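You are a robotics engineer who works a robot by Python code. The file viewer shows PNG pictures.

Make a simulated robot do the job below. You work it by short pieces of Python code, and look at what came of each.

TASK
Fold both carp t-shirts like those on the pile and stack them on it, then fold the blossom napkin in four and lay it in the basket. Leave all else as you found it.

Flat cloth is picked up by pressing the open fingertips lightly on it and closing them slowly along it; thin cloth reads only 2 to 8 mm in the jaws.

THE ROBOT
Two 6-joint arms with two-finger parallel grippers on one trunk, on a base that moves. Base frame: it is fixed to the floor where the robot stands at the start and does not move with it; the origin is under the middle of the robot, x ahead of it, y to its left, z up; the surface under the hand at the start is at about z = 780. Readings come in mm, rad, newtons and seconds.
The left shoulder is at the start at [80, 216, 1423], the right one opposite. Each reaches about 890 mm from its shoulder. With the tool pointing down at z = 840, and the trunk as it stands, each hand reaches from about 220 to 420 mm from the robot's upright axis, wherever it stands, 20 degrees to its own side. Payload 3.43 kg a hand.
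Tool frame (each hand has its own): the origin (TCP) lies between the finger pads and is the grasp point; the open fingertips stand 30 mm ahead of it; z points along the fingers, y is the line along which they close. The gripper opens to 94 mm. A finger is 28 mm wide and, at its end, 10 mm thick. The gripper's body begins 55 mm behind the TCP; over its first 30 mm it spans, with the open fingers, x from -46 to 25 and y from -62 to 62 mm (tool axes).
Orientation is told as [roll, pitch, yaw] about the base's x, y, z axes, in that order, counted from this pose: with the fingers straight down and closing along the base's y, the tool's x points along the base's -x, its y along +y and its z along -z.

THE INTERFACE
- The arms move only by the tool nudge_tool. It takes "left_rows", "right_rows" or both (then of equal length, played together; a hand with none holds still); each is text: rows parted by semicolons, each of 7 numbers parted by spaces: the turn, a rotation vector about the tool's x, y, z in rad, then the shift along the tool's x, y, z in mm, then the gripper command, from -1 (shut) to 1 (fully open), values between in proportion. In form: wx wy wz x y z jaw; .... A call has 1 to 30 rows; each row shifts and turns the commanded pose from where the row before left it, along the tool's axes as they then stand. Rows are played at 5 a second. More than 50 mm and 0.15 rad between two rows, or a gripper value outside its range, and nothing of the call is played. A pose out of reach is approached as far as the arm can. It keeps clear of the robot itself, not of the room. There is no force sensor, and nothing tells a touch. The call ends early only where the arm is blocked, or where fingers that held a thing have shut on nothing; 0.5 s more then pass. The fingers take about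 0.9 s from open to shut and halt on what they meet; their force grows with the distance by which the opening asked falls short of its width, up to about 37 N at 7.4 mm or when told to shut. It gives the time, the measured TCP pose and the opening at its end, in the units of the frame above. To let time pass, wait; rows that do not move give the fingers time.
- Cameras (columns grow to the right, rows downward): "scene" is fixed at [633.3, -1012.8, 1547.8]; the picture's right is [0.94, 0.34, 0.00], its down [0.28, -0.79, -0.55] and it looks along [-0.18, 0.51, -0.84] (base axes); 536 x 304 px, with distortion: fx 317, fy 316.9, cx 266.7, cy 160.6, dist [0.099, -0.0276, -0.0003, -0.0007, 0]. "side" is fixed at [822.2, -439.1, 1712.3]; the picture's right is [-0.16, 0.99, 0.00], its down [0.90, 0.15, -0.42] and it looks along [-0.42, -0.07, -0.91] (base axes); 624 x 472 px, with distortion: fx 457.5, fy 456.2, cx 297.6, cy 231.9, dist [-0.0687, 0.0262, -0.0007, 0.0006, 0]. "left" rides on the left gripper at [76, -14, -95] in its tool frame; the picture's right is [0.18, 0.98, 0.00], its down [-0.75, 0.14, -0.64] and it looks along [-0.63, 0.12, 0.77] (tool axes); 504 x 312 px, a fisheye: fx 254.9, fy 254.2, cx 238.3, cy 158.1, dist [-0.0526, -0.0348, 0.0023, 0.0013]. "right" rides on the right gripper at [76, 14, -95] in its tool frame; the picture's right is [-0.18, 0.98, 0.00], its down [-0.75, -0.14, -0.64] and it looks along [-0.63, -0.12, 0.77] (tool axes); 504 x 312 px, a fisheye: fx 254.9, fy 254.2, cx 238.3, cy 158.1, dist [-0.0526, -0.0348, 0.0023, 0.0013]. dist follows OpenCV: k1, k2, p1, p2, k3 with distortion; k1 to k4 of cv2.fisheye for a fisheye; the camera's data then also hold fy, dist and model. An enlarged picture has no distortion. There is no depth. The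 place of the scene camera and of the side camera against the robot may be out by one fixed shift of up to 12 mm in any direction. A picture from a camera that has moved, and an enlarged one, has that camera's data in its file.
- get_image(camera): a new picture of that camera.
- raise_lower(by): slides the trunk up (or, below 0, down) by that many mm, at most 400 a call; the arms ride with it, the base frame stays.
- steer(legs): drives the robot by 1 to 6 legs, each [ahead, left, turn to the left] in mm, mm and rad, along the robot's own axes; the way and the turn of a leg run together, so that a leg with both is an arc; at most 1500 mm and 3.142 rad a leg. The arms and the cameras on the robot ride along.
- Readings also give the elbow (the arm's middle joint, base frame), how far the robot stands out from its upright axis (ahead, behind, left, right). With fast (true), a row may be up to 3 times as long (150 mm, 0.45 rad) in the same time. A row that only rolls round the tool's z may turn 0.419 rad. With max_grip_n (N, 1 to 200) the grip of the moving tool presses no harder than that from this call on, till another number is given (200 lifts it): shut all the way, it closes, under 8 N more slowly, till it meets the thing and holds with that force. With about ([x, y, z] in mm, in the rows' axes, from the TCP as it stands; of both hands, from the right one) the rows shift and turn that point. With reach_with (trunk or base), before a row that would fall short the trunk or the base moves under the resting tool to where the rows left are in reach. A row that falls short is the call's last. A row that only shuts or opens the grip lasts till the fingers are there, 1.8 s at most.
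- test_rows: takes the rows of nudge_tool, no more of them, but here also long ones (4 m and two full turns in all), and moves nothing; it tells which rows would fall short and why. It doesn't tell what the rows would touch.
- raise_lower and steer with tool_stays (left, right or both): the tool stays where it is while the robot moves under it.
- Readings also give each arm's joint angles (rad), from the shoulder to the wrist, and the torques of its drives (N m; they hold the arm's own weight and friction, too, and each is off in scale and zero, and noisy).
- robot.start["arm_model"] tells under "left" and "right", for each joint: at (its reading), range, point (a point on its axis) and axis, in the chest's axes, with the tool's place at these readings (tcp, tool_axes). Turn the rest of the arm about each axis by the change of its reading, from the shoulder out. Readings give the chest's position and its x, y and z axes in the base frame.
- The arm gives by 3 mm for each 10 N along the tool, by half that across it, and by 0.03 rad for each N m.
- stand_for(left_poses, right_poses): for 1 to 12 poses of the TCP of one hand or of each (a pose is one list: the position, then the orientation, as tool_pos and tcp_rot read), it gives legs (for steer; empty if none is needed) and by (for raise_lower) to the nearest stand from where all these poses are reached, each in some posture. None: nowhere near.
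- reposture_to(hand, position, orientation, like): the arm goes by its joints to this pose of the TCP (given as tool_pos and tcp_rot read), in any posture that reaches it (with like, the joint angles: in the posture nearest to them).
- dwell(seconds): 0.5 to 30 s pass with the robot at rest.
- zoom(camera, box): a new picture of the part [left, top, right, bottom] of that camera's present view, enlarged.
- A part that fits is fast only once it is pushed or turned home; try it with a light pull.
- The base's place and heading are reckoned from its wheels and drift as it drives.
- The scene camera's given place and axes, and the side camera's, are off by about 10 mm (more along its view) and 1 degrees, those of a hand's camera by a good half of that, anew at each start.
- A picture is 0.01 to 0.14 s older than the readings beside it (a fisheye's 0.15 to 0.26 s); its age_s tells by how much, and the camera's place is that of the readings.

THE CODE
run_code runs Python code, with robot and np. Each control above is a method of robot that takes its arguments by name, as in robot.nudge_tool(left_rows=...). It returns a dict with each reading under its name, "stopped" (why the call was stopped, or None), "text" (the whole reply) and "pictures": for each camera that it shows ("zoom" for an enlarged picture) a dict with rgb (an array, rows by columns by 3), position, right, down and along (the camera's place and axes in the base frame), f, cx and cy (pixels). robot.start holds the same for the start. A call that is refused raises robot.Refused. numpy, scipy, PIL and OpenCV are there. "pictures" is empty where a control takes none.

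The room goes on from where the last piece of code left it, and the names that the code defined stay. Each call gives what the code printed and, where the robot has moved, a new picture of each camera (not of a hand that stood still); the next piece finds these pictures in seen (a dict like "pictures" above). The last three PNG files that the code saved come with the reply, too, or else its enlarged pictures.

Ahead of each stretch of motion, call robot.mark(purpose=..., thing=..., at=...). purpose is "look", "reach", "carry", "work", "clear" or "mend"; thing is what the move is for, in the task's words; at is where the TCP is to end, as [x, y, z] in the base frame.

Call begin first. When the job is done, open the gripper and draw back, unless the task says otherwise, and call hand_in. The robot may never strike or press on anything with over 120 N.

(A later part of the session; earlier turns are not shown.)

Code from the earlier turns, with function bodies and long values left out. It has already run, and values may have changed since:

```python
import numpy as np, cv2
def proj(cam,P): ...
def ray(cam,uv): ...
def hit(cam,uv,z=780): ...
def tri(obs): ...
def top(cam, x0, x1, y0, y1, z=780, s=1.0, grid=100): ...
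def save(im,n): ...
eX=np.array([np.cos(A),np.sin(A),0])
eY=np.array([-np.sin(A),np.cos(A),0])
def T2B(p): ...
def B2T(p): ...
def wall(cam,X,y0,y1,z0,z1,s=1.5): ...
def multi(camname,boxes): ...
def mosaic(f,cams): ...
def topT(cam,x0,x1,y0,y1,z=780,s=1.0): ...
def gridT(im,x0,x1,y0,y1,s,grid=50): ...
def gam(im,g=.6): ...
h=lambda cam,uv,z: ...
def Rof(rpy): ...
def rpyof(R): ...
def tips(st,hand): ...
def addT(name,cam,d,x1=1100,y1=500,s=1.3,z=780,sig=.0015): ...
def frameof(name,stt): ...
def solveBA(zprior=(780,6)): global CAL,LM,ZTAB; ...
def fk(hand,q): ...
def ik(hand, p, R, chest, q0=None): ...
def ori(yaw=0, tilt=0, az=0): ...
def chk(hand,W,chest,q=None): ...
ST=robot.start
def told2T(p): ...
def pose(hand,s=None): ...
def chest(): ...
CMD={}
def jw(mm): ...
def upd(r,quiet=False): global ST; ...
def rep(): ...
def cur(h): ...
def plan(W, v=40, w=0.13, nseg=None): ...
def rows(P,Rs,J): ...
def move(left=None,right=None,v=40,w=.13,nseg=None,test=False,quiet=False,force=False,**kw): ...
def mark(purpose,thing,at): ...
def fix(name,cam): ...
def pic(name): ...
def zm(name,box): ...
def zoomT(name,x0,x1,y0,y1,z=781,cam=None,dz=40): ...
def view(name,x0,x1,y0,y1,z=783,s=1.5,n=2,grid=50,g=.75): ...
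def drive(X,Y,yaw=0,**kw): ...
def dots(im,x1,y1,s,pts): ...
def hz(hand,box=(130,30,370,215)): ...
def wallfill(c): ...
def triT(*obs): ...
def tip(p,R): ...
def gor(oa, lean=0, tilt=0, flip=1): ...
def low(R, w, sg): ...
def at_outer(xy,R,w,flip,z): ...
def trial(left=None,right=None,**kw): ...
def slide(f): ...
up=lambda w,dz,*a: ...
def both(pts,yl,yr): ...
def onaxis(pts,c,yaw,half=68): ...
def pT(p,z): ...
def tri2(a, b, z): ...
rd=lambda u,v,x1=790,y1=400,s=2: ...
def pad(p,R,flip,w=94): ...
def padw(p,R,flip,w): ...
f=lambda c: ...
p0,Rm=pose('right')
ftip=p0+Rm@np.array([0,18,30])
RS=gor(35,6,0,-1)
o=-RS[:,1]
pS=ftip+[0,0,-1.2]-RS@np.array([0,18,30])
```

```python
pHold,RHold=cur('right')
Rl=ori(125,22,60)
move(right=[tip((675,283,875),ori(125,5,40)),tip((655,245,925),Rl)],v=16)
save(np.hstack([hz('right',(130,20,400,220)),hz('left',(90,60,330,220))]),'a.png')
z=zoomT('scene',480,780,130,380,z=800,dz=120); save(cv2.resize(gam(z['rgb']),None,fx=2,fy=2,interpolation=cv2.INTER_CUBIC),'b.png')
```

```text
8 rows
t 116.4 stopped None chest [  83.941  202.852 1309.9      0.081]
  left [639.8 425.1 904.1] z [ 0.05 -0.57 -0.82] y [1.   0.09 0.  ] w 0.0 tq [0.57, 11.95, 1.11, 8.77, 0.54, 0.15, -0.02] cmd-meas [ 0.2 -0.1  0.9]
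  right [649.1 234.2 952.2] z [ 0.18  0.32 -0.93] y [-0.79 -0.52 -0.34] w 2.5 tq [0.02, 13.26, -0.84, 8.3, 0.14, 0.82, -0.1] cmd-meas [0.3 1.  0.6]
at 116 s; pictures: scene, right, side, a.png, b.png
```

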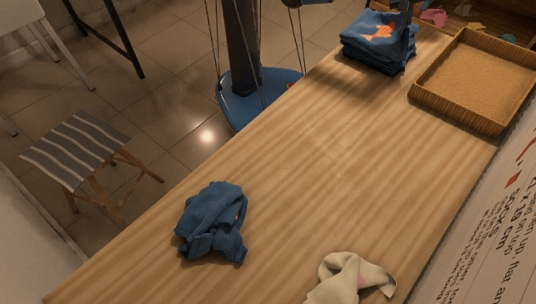

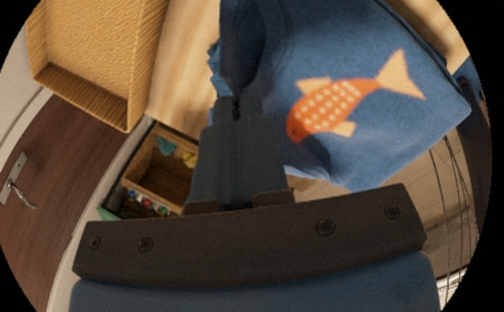

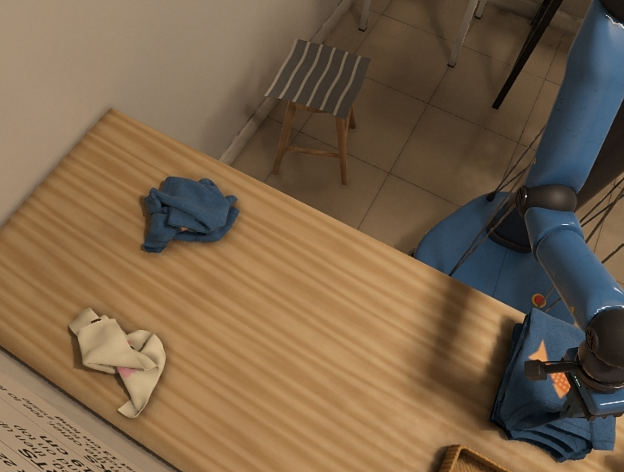

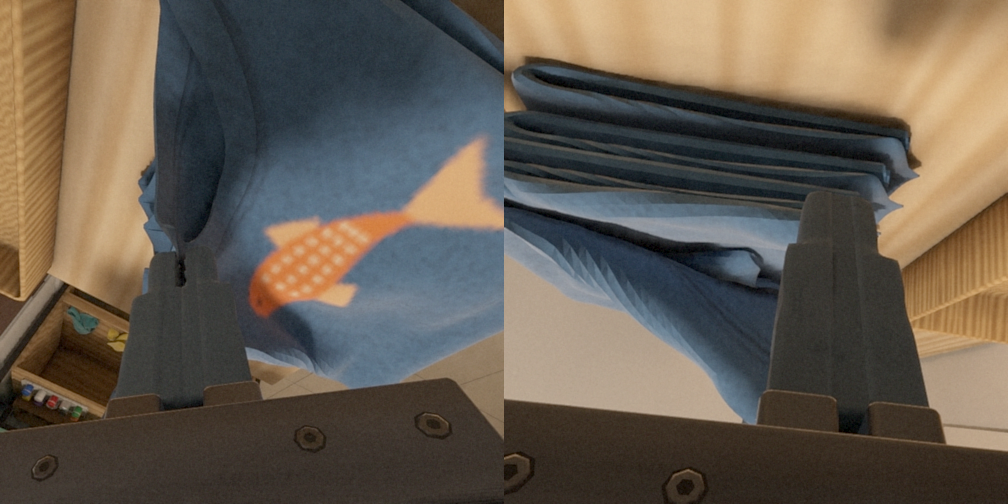

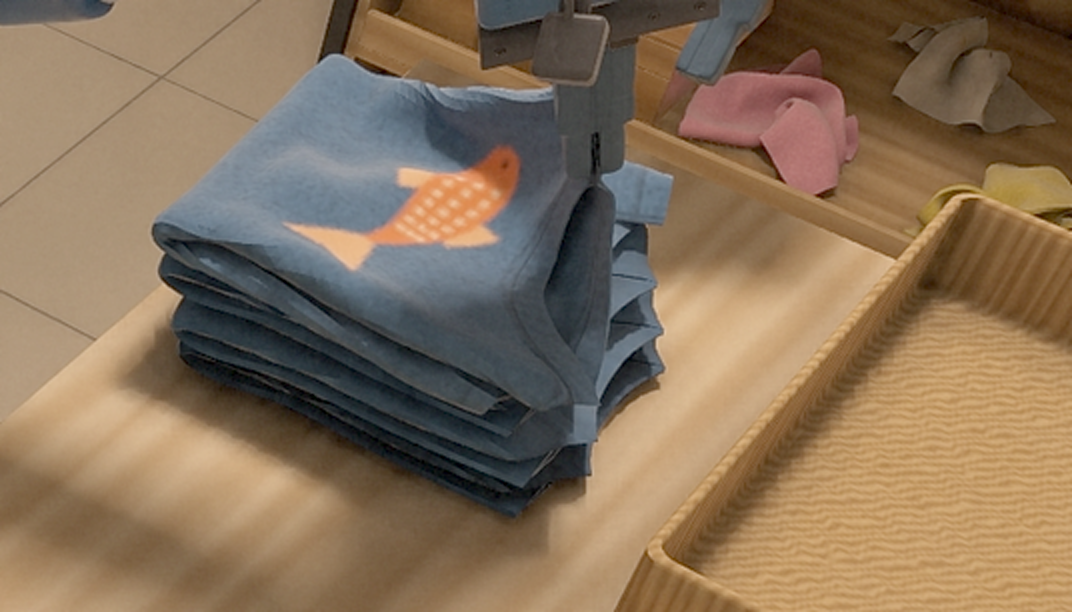

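```python
save(np.hstack([view(n,590,740,240,400,s=4,z=852,n=1,grid=20) for n in('side','scene')]),'a.png')
save(gam(zm('left',[130,85,230,175])['rgb']),'b.png')
```

```text
at 116 s; pictures: a.png, b.png
```

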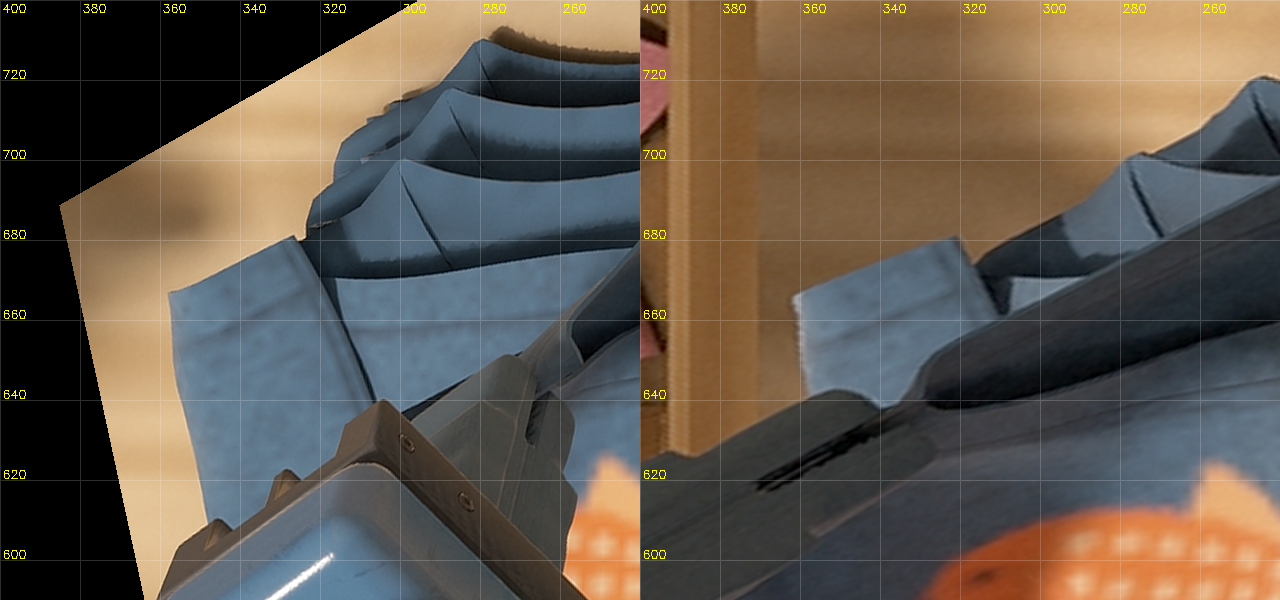

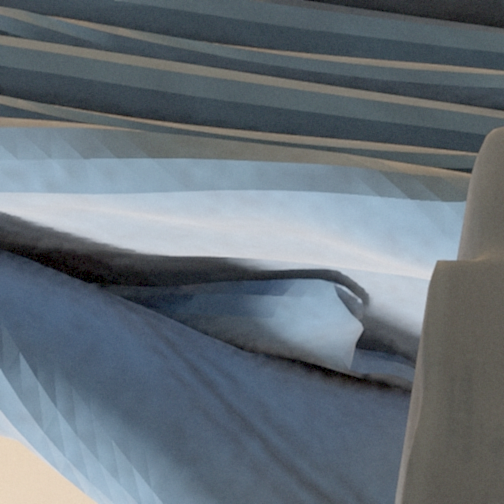

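```python
RD=ori(-85,35,-85)
def corner(p,R):
    c=np.array([[x,0,30] for x in(-14,14)])@R.T; return (np.array(p,float)-c[c[:,2].argmin()],R)
mark('mend','carp t-shirt',corner((656,298,847.5),RD)[0])
move(left=[corner((652,376,872),RD),corner((653,356,855),RD),corner((655,336,851),RD),corner((657,314,848.5),RD),corner((658,298,848),RD)],v=[25,12,9,9,9])
save(np.hstack([view(n,590,740,240,400,s=4,z=852,n=1,grid=20) for n in('side','scene')]),'a.png')
```

```text
13 rows
t 119.4 stopped None chest [  83.744  203.099 1310.       0.082]
  left [657.9 305.1 880.2] z [ 0.05 -0.57 -0.82] y [1.   0.09 0.  ] w 0.0 tq [-0.52, 11.46, 1.14, 8.19, 0.52, 0.28, 0.02] cmd-meas [-0.4 -1.4  0.4]
  right [649.2 234.6 952. ] z [ 0.18  0.32 -0.93] y [-0.79 -0.52 -0.34] w 2.5 tq [0.0, 12.95, -0.58, 8.34, 0.1, 0.71, -0.05] cmd-meas [0.2 0.7 0.8]
at 119 s; pictures: scene, left, side, a.png
```

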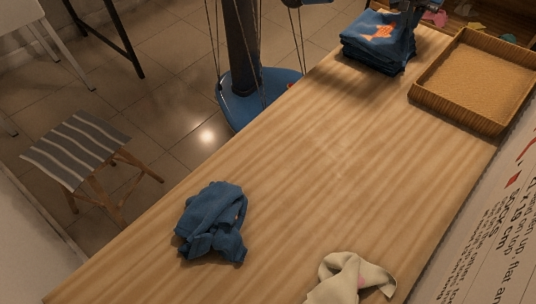

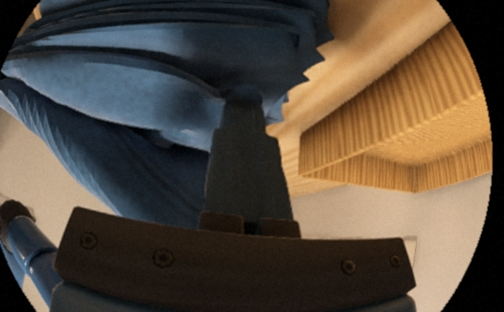

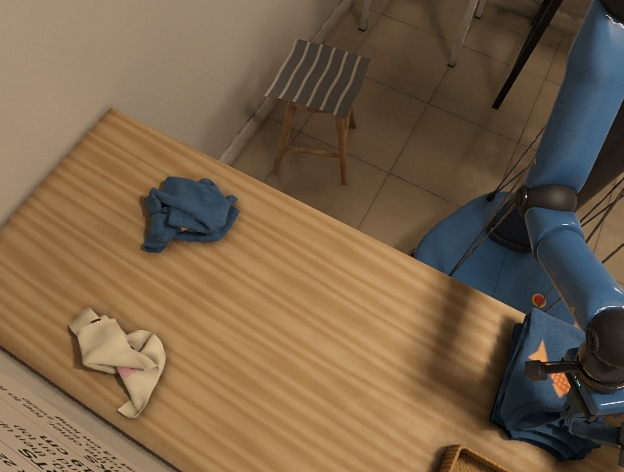

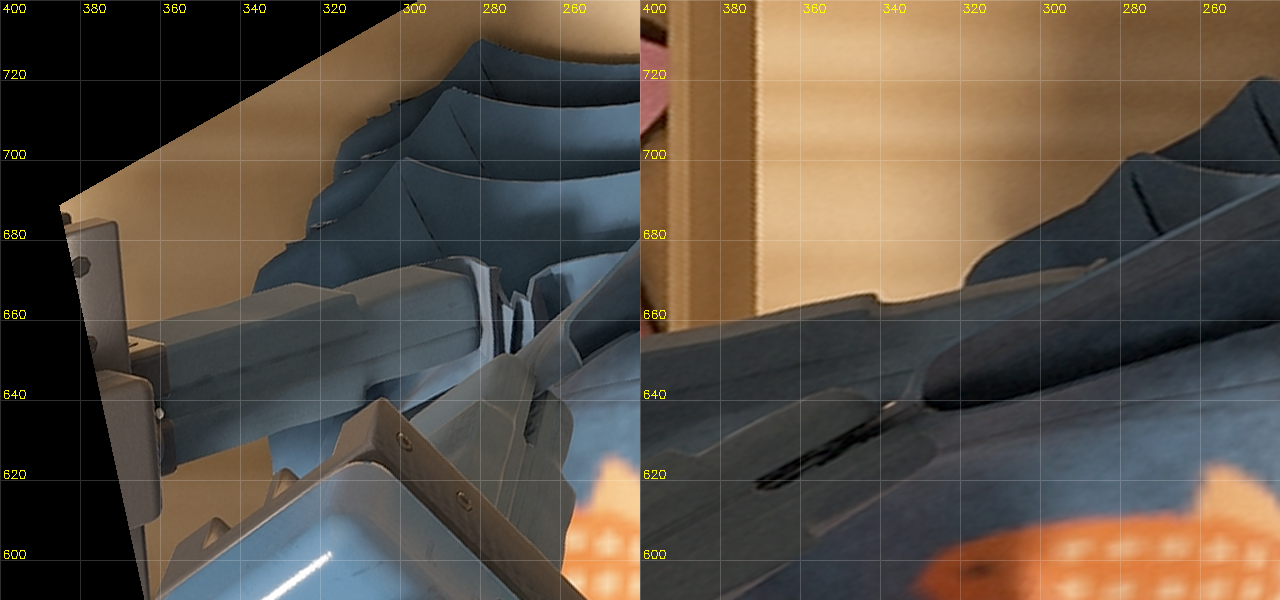

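```python
move(left=[corner((657,312,849),RD),corner((656,322,866),RD),corner((650,385,895),RD)],v=[8,10,30])
save(np.hstack([view(n,590,740,220,400,s=4,z=852,n=1,grid=20) for n in('side','scene')]),'a.png')
save(gam(zm('left',[60,20,330,200])['rgb']),'b.png')
```

```text
7 rows
t 121.4 stopped None chest [  84.292  202.768 1309.9      0.081]
  left [649.5 391.1 926.6] z [ 0.05 -0.57 -0.82] y [1.   0.09 0.  ] w 0.0 tq [0.37, 12.79, 1.06, 8.74, 0.51, 0.17, 0.04] cmd-meas [-0.  -0.4  1. ]
  right [649.5 234.3 951.8] z [ 0.18  0.32 -0.93] y [-0.79 -0.52 -0.34] w 2.5 tq [-0.4, 13.02, -0.67, 8.73, 0.13, 0.75, -0.06] cmd-meas [-0.1  1.   1. ]
at 121 s; pictures: scene, left, side, a.png, b.png
```

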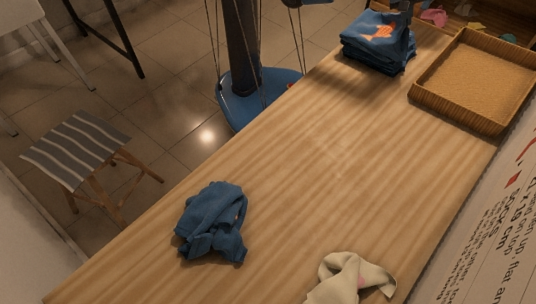

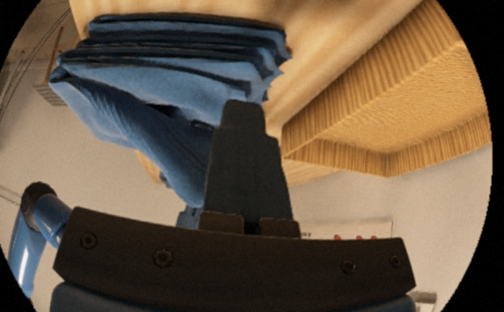

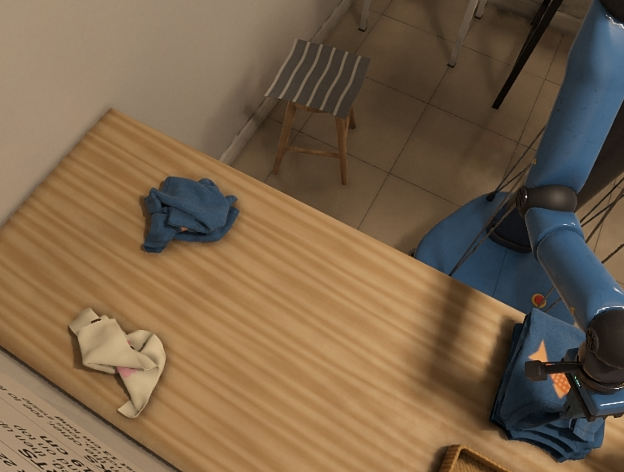

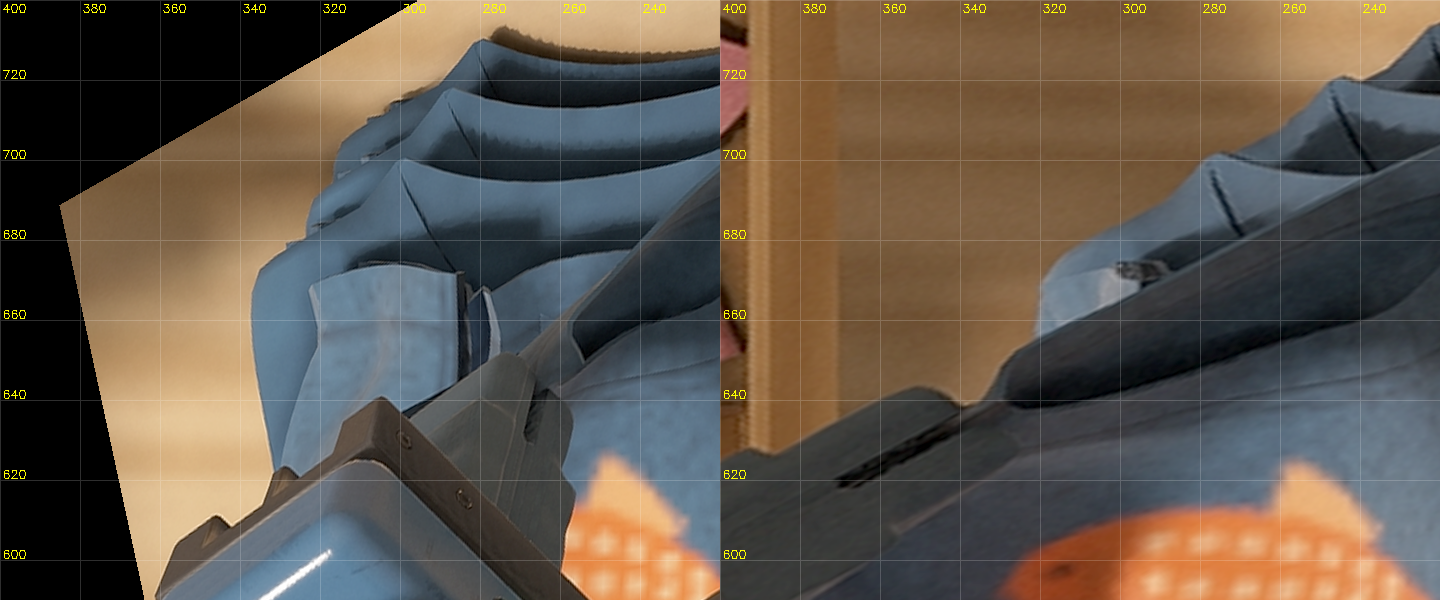

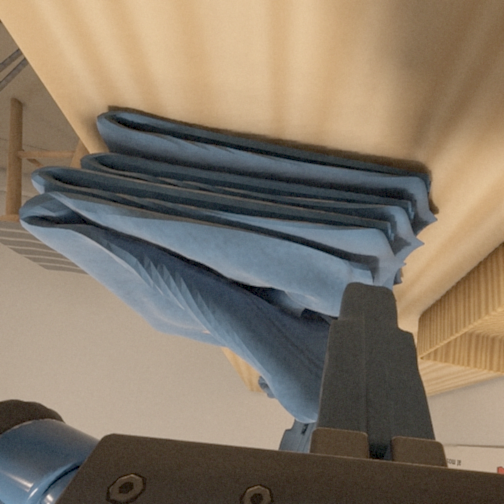

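```python
RB=gor(35,6,0,-1); o2=np.array([.819,.574,0]); t0=np.array([681,296,856.])
mark('mend','carp t-shirt',t0+[0,0,30])
move(right=[tip((672,280,895),ori(125,8,50)),tip(t0,RB),tip(t0+3*o2,RB)+(16,),tip(t0+24*o2+[0,0,3],gor(35,0,0,-1))+(18,),tip(t0+26*o2+[0,0,40],gor(35,-6,0,-1))+(24,),((560,130,965),ori(70,28,20),50)],nseg=[3,4,2,4,2,8])
save(np.hstack([view(n,470,790,110,400,s=2,z=855,n=1,grid=20) for n in('side','scene')]),'a.png')
z=zoomT('scene',480,780,130,380,z=800,dz=70); save(cv2.resize(gam(z['rgb']),None,fx=2,fy=2,interpolation=cv2.INTER_CUBIC),'b.png')
save(gam(zm('left',[40,0,300,180])['rgb']),'c.png')
```

```text
23 rows
t 126.6 stopped None chest [  84.801  203.701 1309.9      0.081]
  left [650.2 391.6 925.8] z [ 0.05 -0.57 -0.82] y [1.   0.09 0.  ] w 0.0 tq [0.52, 12.36, 0.87, 8.78, 0.56, 0.19, -0.03] cmd-meas [-0.7 -0.9  1.8]
  right [560.4 130.5 964.3] z [ 0.44  0.16 -0.88] y [-0.86  0.37 -0.36] w 50.5 tq [-0.22, 7.44, -0.54, 8.02, -0.16, 1.01, -0.05] cmd-meas [-0.4 -0.5  0.7]
at 127 s; pictures: scene, right, side, a.png, b.png, c.png
```

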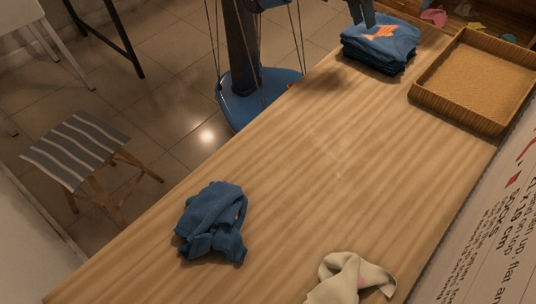

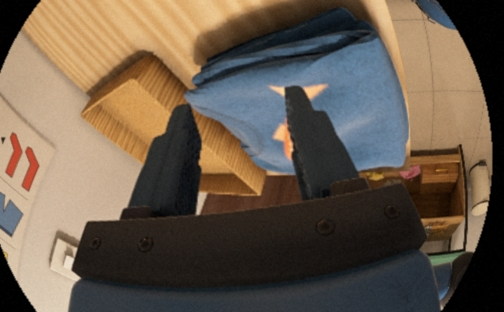

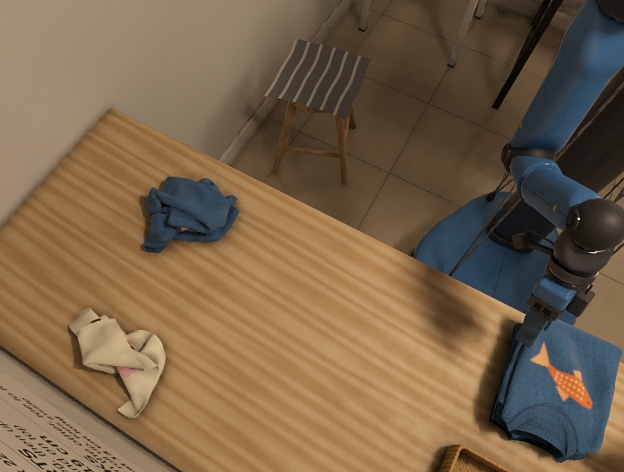

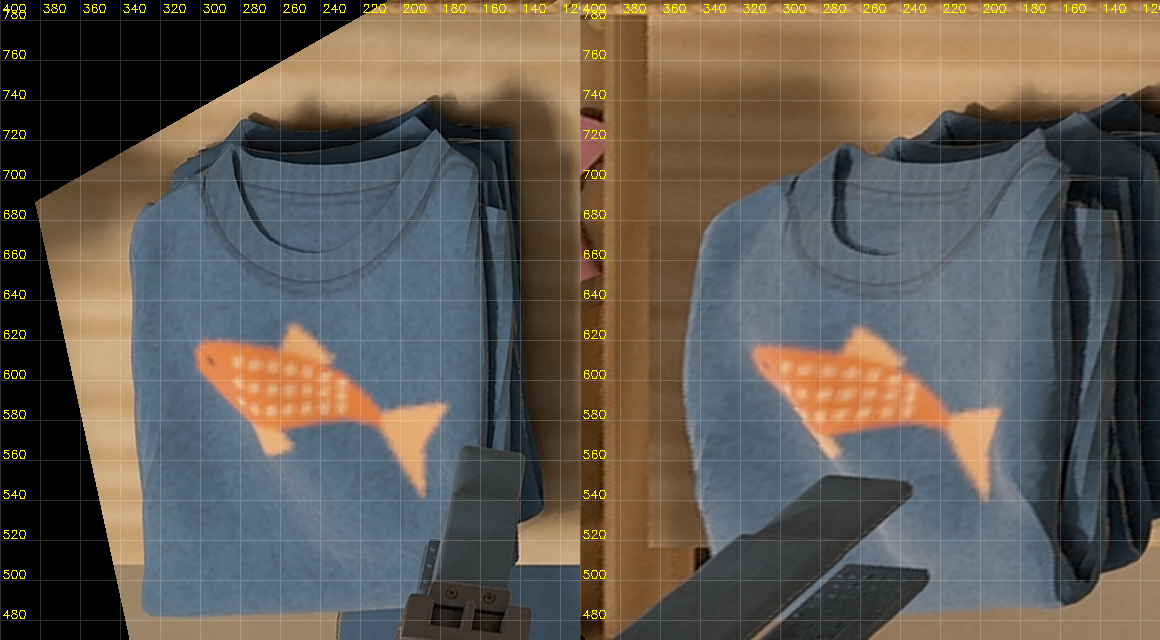

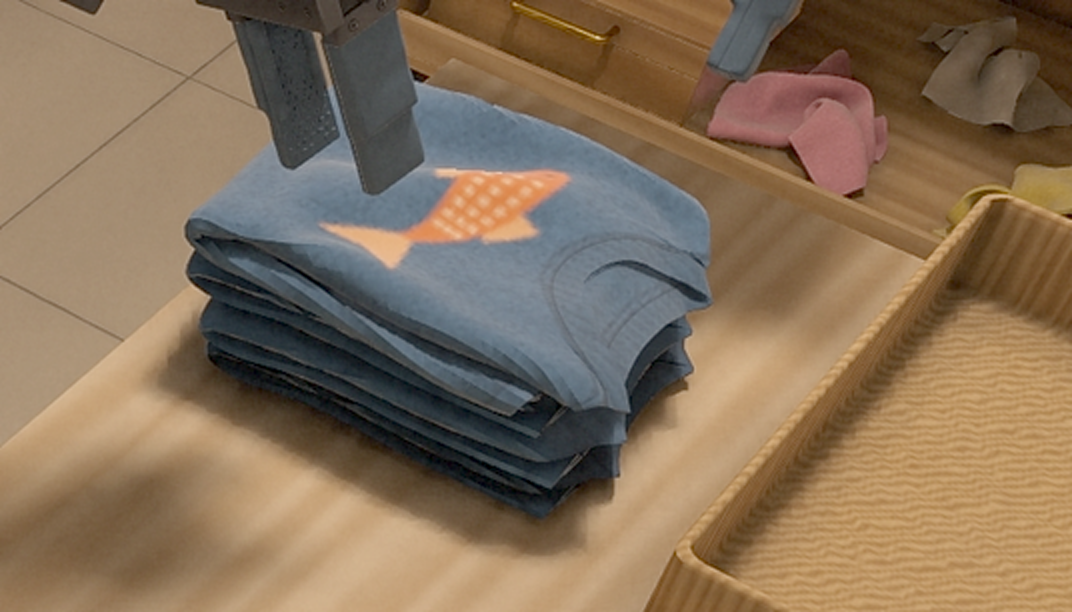

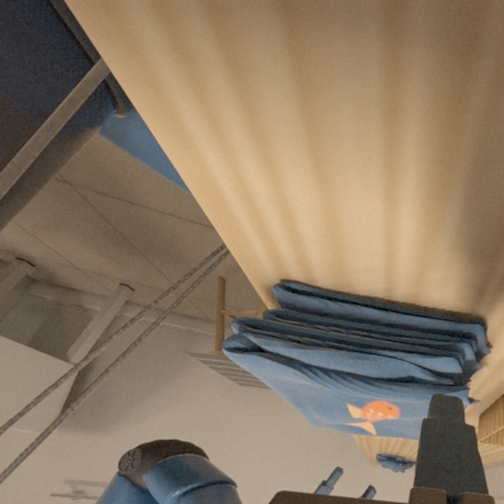

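```python
def big(z,k=2,g=.6): return cv2.resize(gam(z['rgb'],g),None,fx=k,fy=k,interpolation=cv2.INTER_CUBIC)
zA=zm('side',[136,170,246,260]); zB=zm('scene',[165,176,260,272])
save(big(zA),'a.png')
zB1=zm('scene',[170,178,259,228]); zB2=zm('scene',[170,222,259,272])
save(np.vstack([big(zB1),big(zB2)]),'b.png')
save(np.hstack([view(n,510,780,-720,-450,s=2.6,z=815,n=2,grid=50,g=.6) for n in('side','scene')]),'c.png')
```

```text
at 127 s; pictures: a.png, b.png, c.png
```

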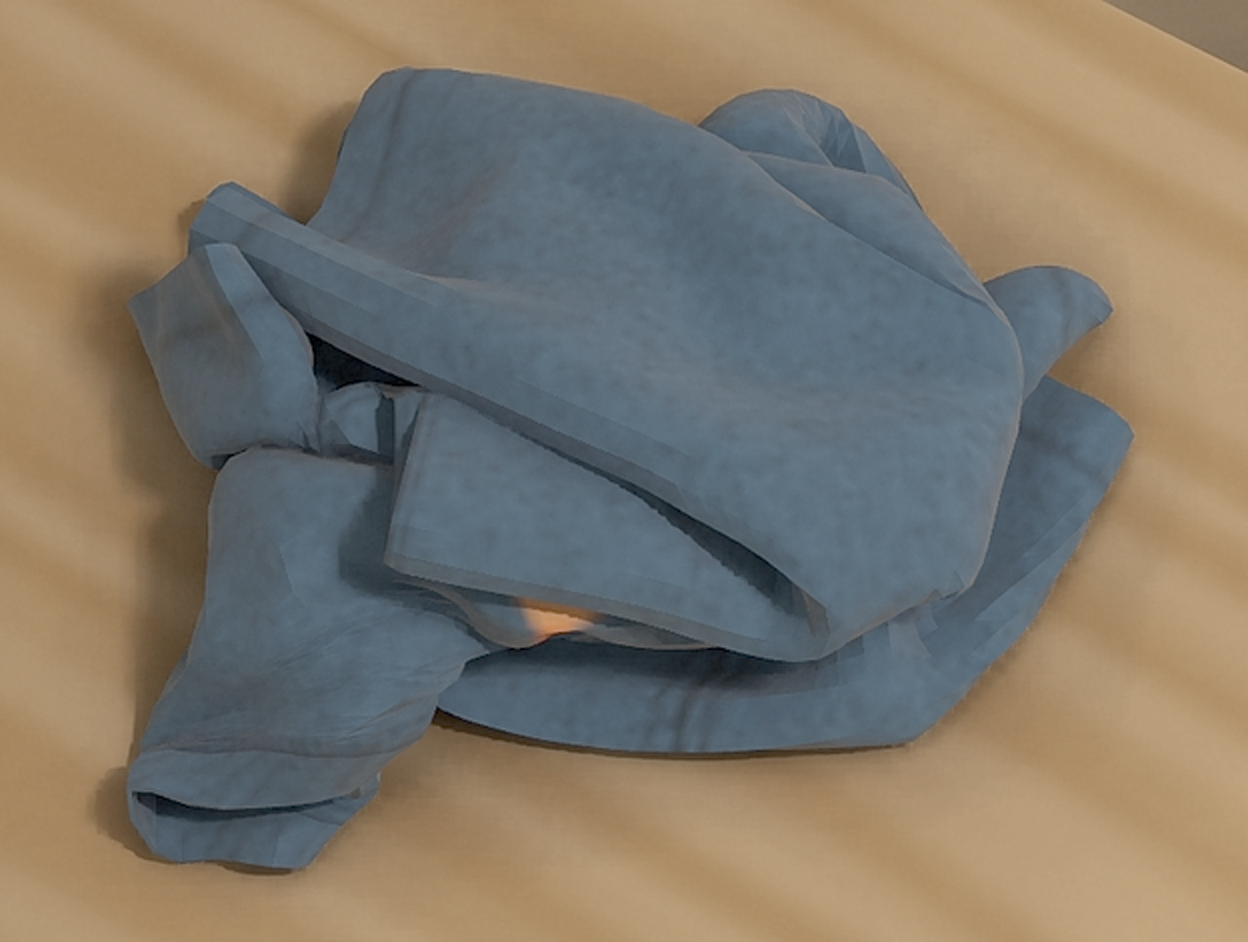

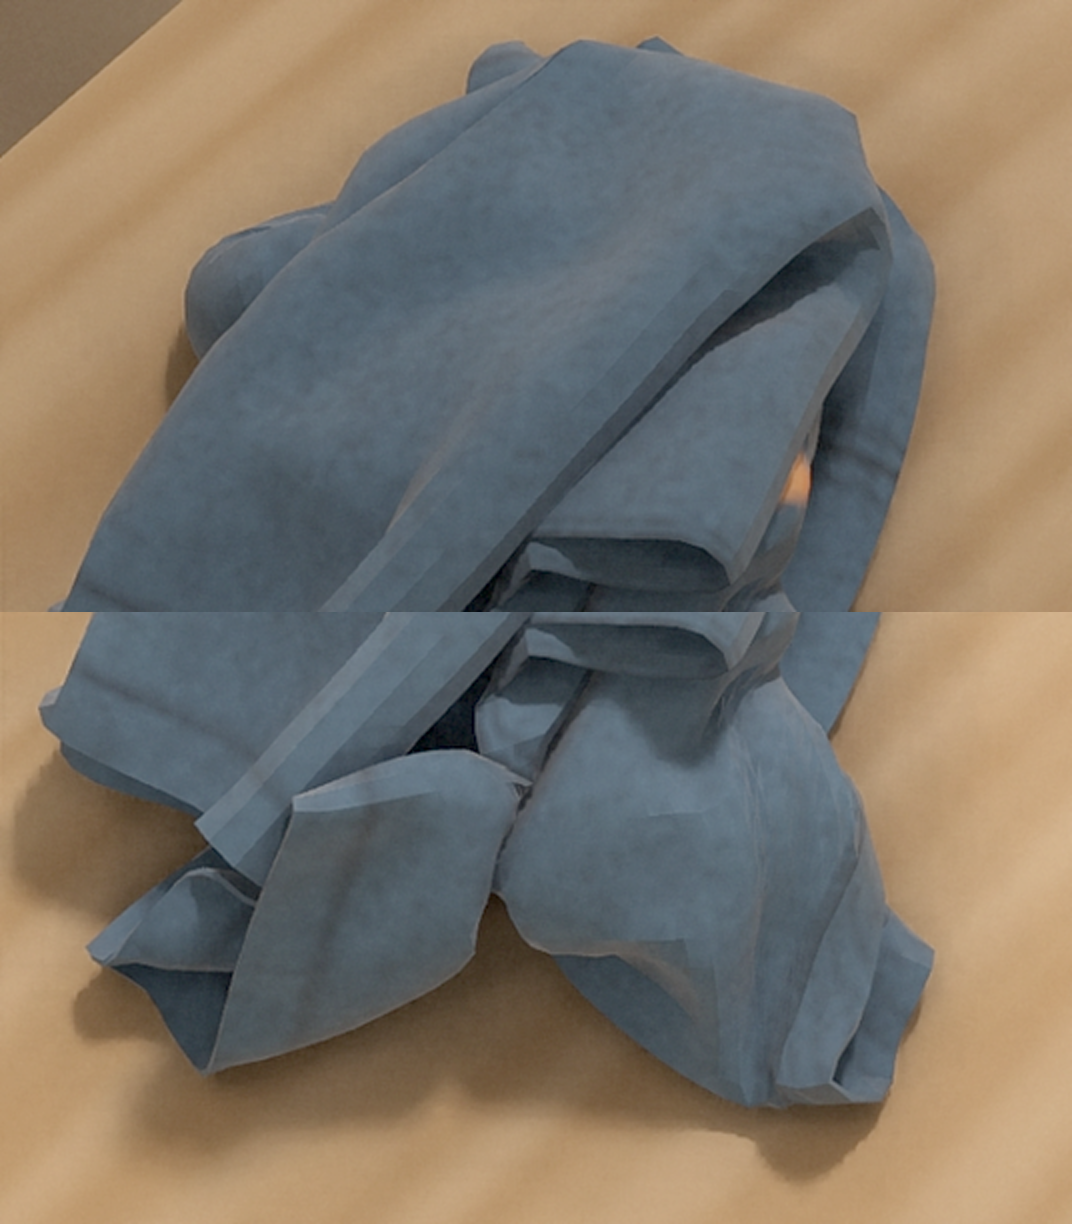

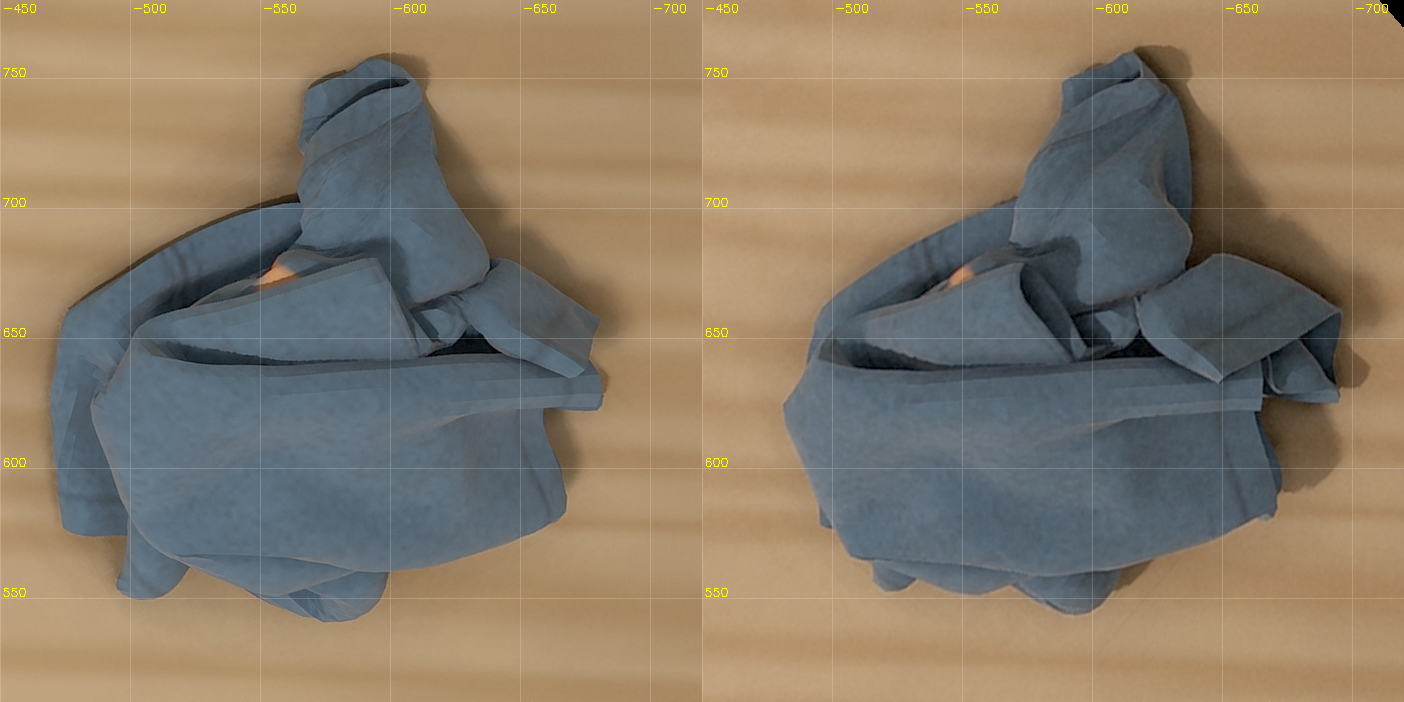

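```python
mark('reach','second carp t-shirt',(560,-470,1004))
r=robot.raise_lower(by=40); CMD.clear(); upd(r,True)
r=drive(180,-170,np.radians(-25))
```

```text
t 130.3 stopped None chest [ 178.37  -168.481 1350.1     -0.414]
  left [ 765.5 -272.4  966.6] z [-0.22 -0.53 -0.82] y [ 0.92 -0.39  0.  ] w 0.0 tq [0.53, 12.25, 0.97, 8.98, 0.65, 0.3, -0.04] 
  right [ 562.7 -459.7 1004.7] z [ 0.46 -0.07 -0.88] y [-0.58  0.73 -0.36] w 50.5 tq [-0.65, 7.47, -0.64, 7.89, -0.19, 0.86, 0.01]
at 130 s; pictures: scene, right, left, side
```

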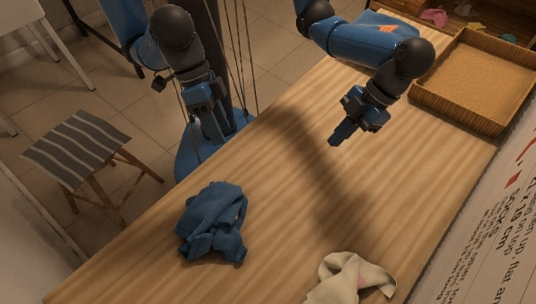

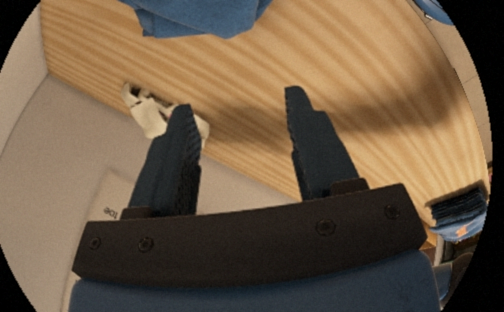

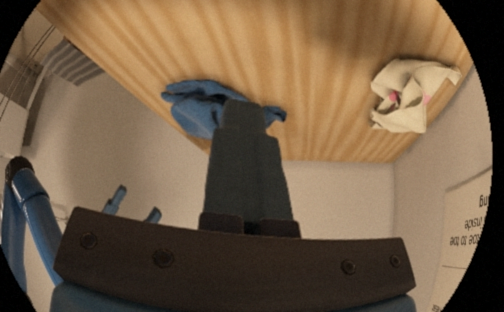

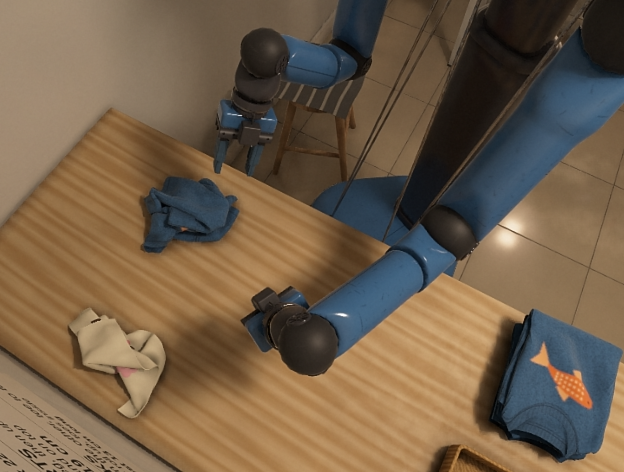

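```python
rd=lambda u,v,x1=780,y1=-450,s=2.6:(x1-v/s,y1-u/s)
for n,a,b in (('cuffB top',(582,377),(1220-702,381)),('cuffB 2',(600,320),(1340-702,312)),('collar',(410,82),(1140-702,78)),('hem?',(376,260),(1019-702,264)),('neckB',(490,262),(1190-702,250)),('armA',(170,246),(895-702,238)),('hemfold',(600,408),(1261-702,411))):
    print(n,tri2(rd(*a),rd(*b),815))
def tipcheck(cams=('side','scene'),hands=('left','right'),k=3):
    tl=[]
    for name in cams:
        c0=pic(name); H,W=c0['rgb'].shape[:2]
        for hand in hands:
            p,R=pose(hand); w=ST[hand+'_gripper_width']/2
            ts=[T2B(np.array([p+R@np.array([x,sg*y,30]) for x,y in ((-14,w),(14,w),(14,w+10),(-14,w+10))])) for sg in(-1,1)]
            c=proj(c0,np.mean(ts,(0,1)))
            if not(5<c[0]<W-5 and 5<c[1]<H-5): continue
            b=[np.clip(c[0]-W/12,0,W*5/6),np.clip(c[1]-H/12,0,H*5/6)]; z=zm(name,b+[b[0]+W/6,b[1]+H/6])
            uv=[proj(z,t) for t in ts]; o=np.mean(uv,(0,1))-175
            im=cv2.warpAffine(gam(z['rgb'],.55),np.array([[1,0,-o[0]],[0,1,-o[1]]],float),(350,350))
            for u in uv: cv2.polylines(im,[(u-o).round().astype(np.int32)],True,(255,0,0),1)
            pc=np.mean(ts,(0,1))
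            for e,col in((eX,(255,255,0)),(eY,(0,255,0))): cv2.arrowedLine(im,(40,300),tuple((np.array([40,300])+proj(z,pc+10*e)-proj(z,pc)).astype(int).tolist()),col,1)
            cv2.putText(im,name+' '+hand,(3,14),0,.5,(255,255,0),1); tl.append(im)
    return np.hstack(tl)
save(tipcheck(),'a.png')
save(np.hstack([gam(zm('left',[150,60,310,160])['rgb']),gam(zm('right',[90,0,290,70])['rgb'])]),'b.png')
```

```text
cuffB top (array([ 646.7, -652.9,  849.1]), [0.9, 0.9])
cuffB 2 (array([ 650.8, -694.4,  792.4]), [0.5, 0.5])
collar (array([ 745.6, -616.1,  799.1]), [0.2, 0.2])
hem? (array([ 688.8, -578.5,  845.9]), [0.6, 0.6])
neckB (array([ 681.5, -637.8,  815. ]), [2.2, 2.2])
armA (array([ 683. , -520.7,  802.1]), [1.0, 1.0])
hemfold (array([ 631. , -666.9,  837.3]), [0.5, 0.5])
at 130 s; pictures: a.png, b.png
```

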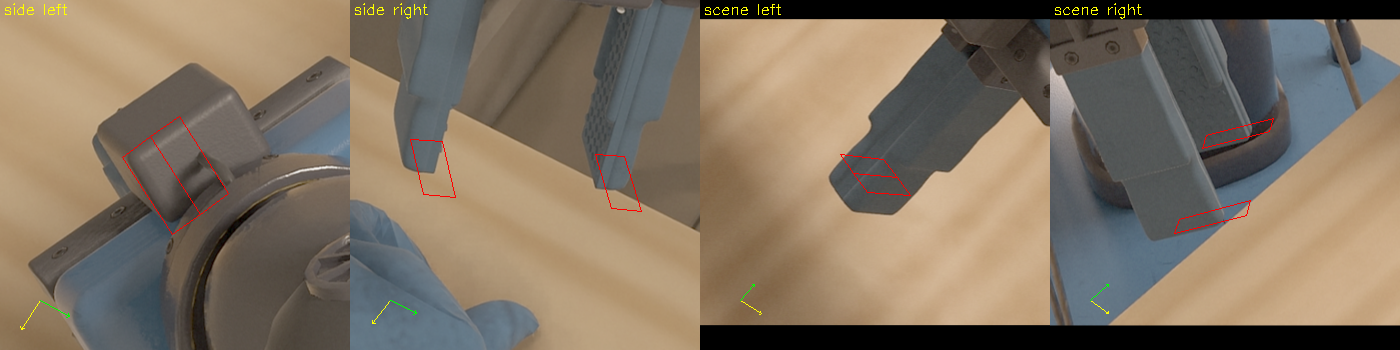

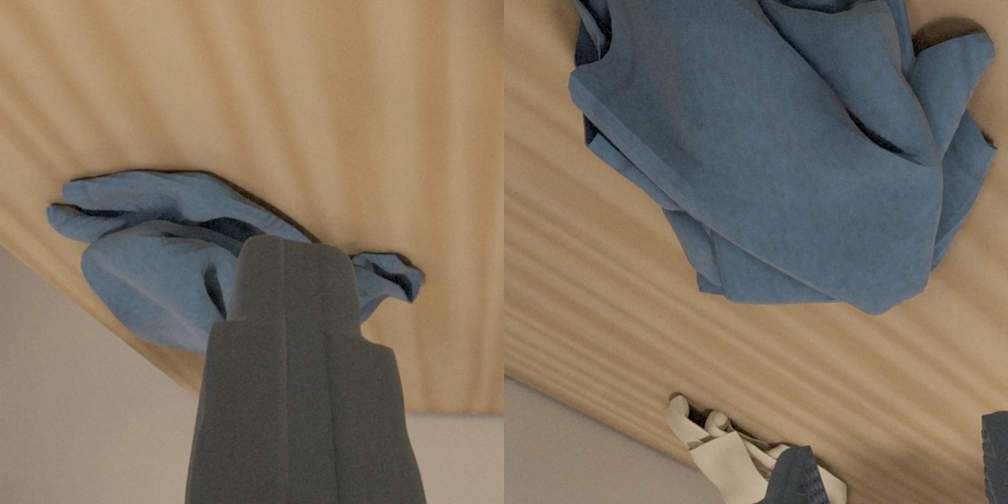

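```python
DYAW=-0.015; OFF=np.array([-1.,-4,0]); CMD.clear()
RA=gor(27,20,18,1)
mark('reach','second carp t-shirt',(660,-680,830))
move(left=[((715,-490,895),RA,44)],right=[((610,-620,975),ori(65,15,-20),55),((655,-700,915),ori(90,5,-20),55)][-1:],v=34)
save(np.hstack([hz('left',(110,0,390,215)),hz('right',(110,0,390,215))]),'a.png')
save(tipcheck(),'b.png')
```

```text
8 rows
t 132.5 stopped None chest [ 178.747 -174.842 1350.2     -0.429]
  left [ 713.7 -491.5  894.9] z [-0.15 -0.42 -0.9 ] y [ 0.84  0.43 -0.34] w 44.0 tq [1.23, 14.81, 1.16, 9.45, 0.52, 0.26, -0.04] cmd-meas [1.3 1.5 0.1]
  right [ 654.5 -701.6  914.8] z [ 0.08 -0.03 -1.  ] y [-1.   -0.   -0.08] w 53.3 tq [-0.8, 15.75, -0.7, 8.91, -0.16, 0.39, 0.0] cmd-meas [0.5 1.6 0.2]
at 133 s; pictures: scene, right, left, side, a.png, b.png
```

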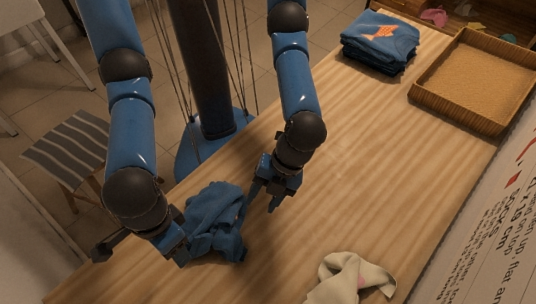

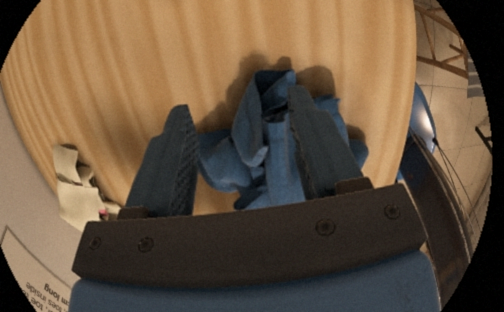

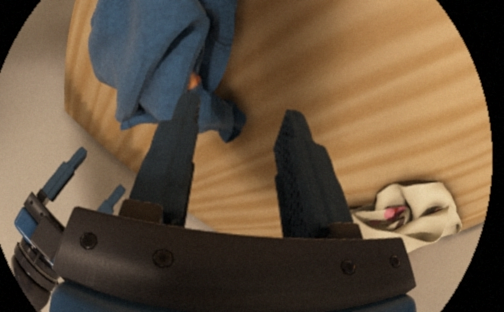

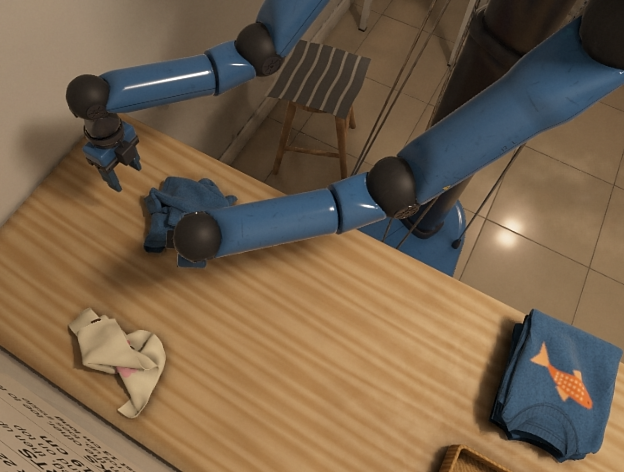

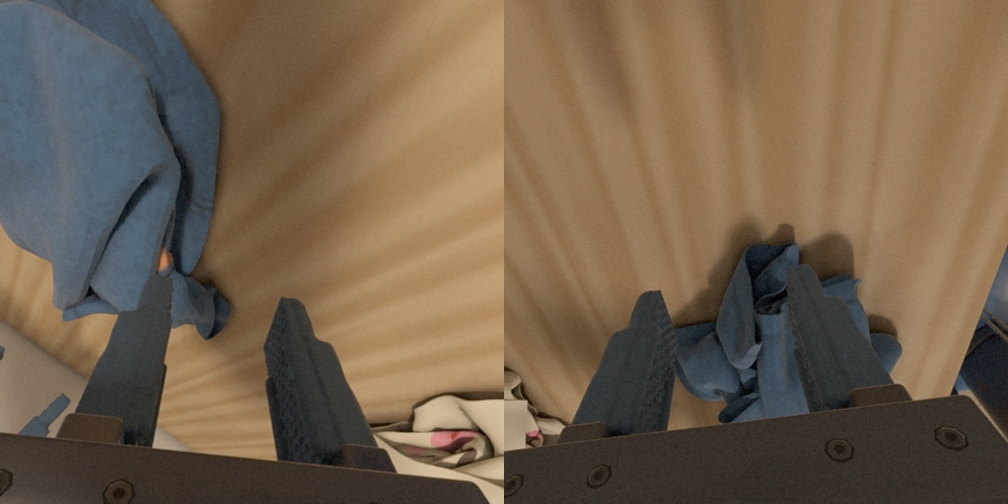

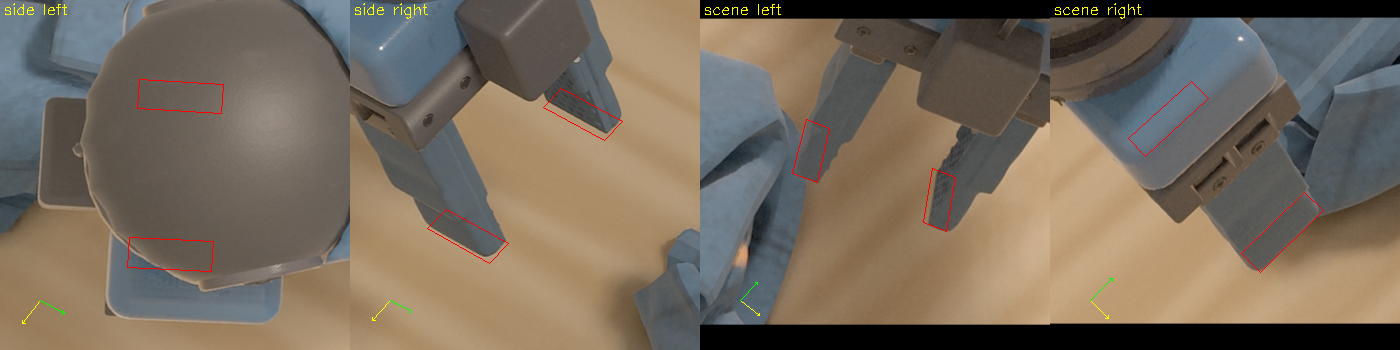

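```python
zr=zm('right',[205,55,325,175]); zl=zm('left',[140,0,270,130])
save(big(zr,2,.55),'a.png'); save(big(zl,2,.55),'b.png')
save(view('left',600,760,-620,-440,s=4,n=1,grid=20,z=793,g=.6),'c.png')
```

```text
at 133 s; pictures: a.png, b.png, c.png
```

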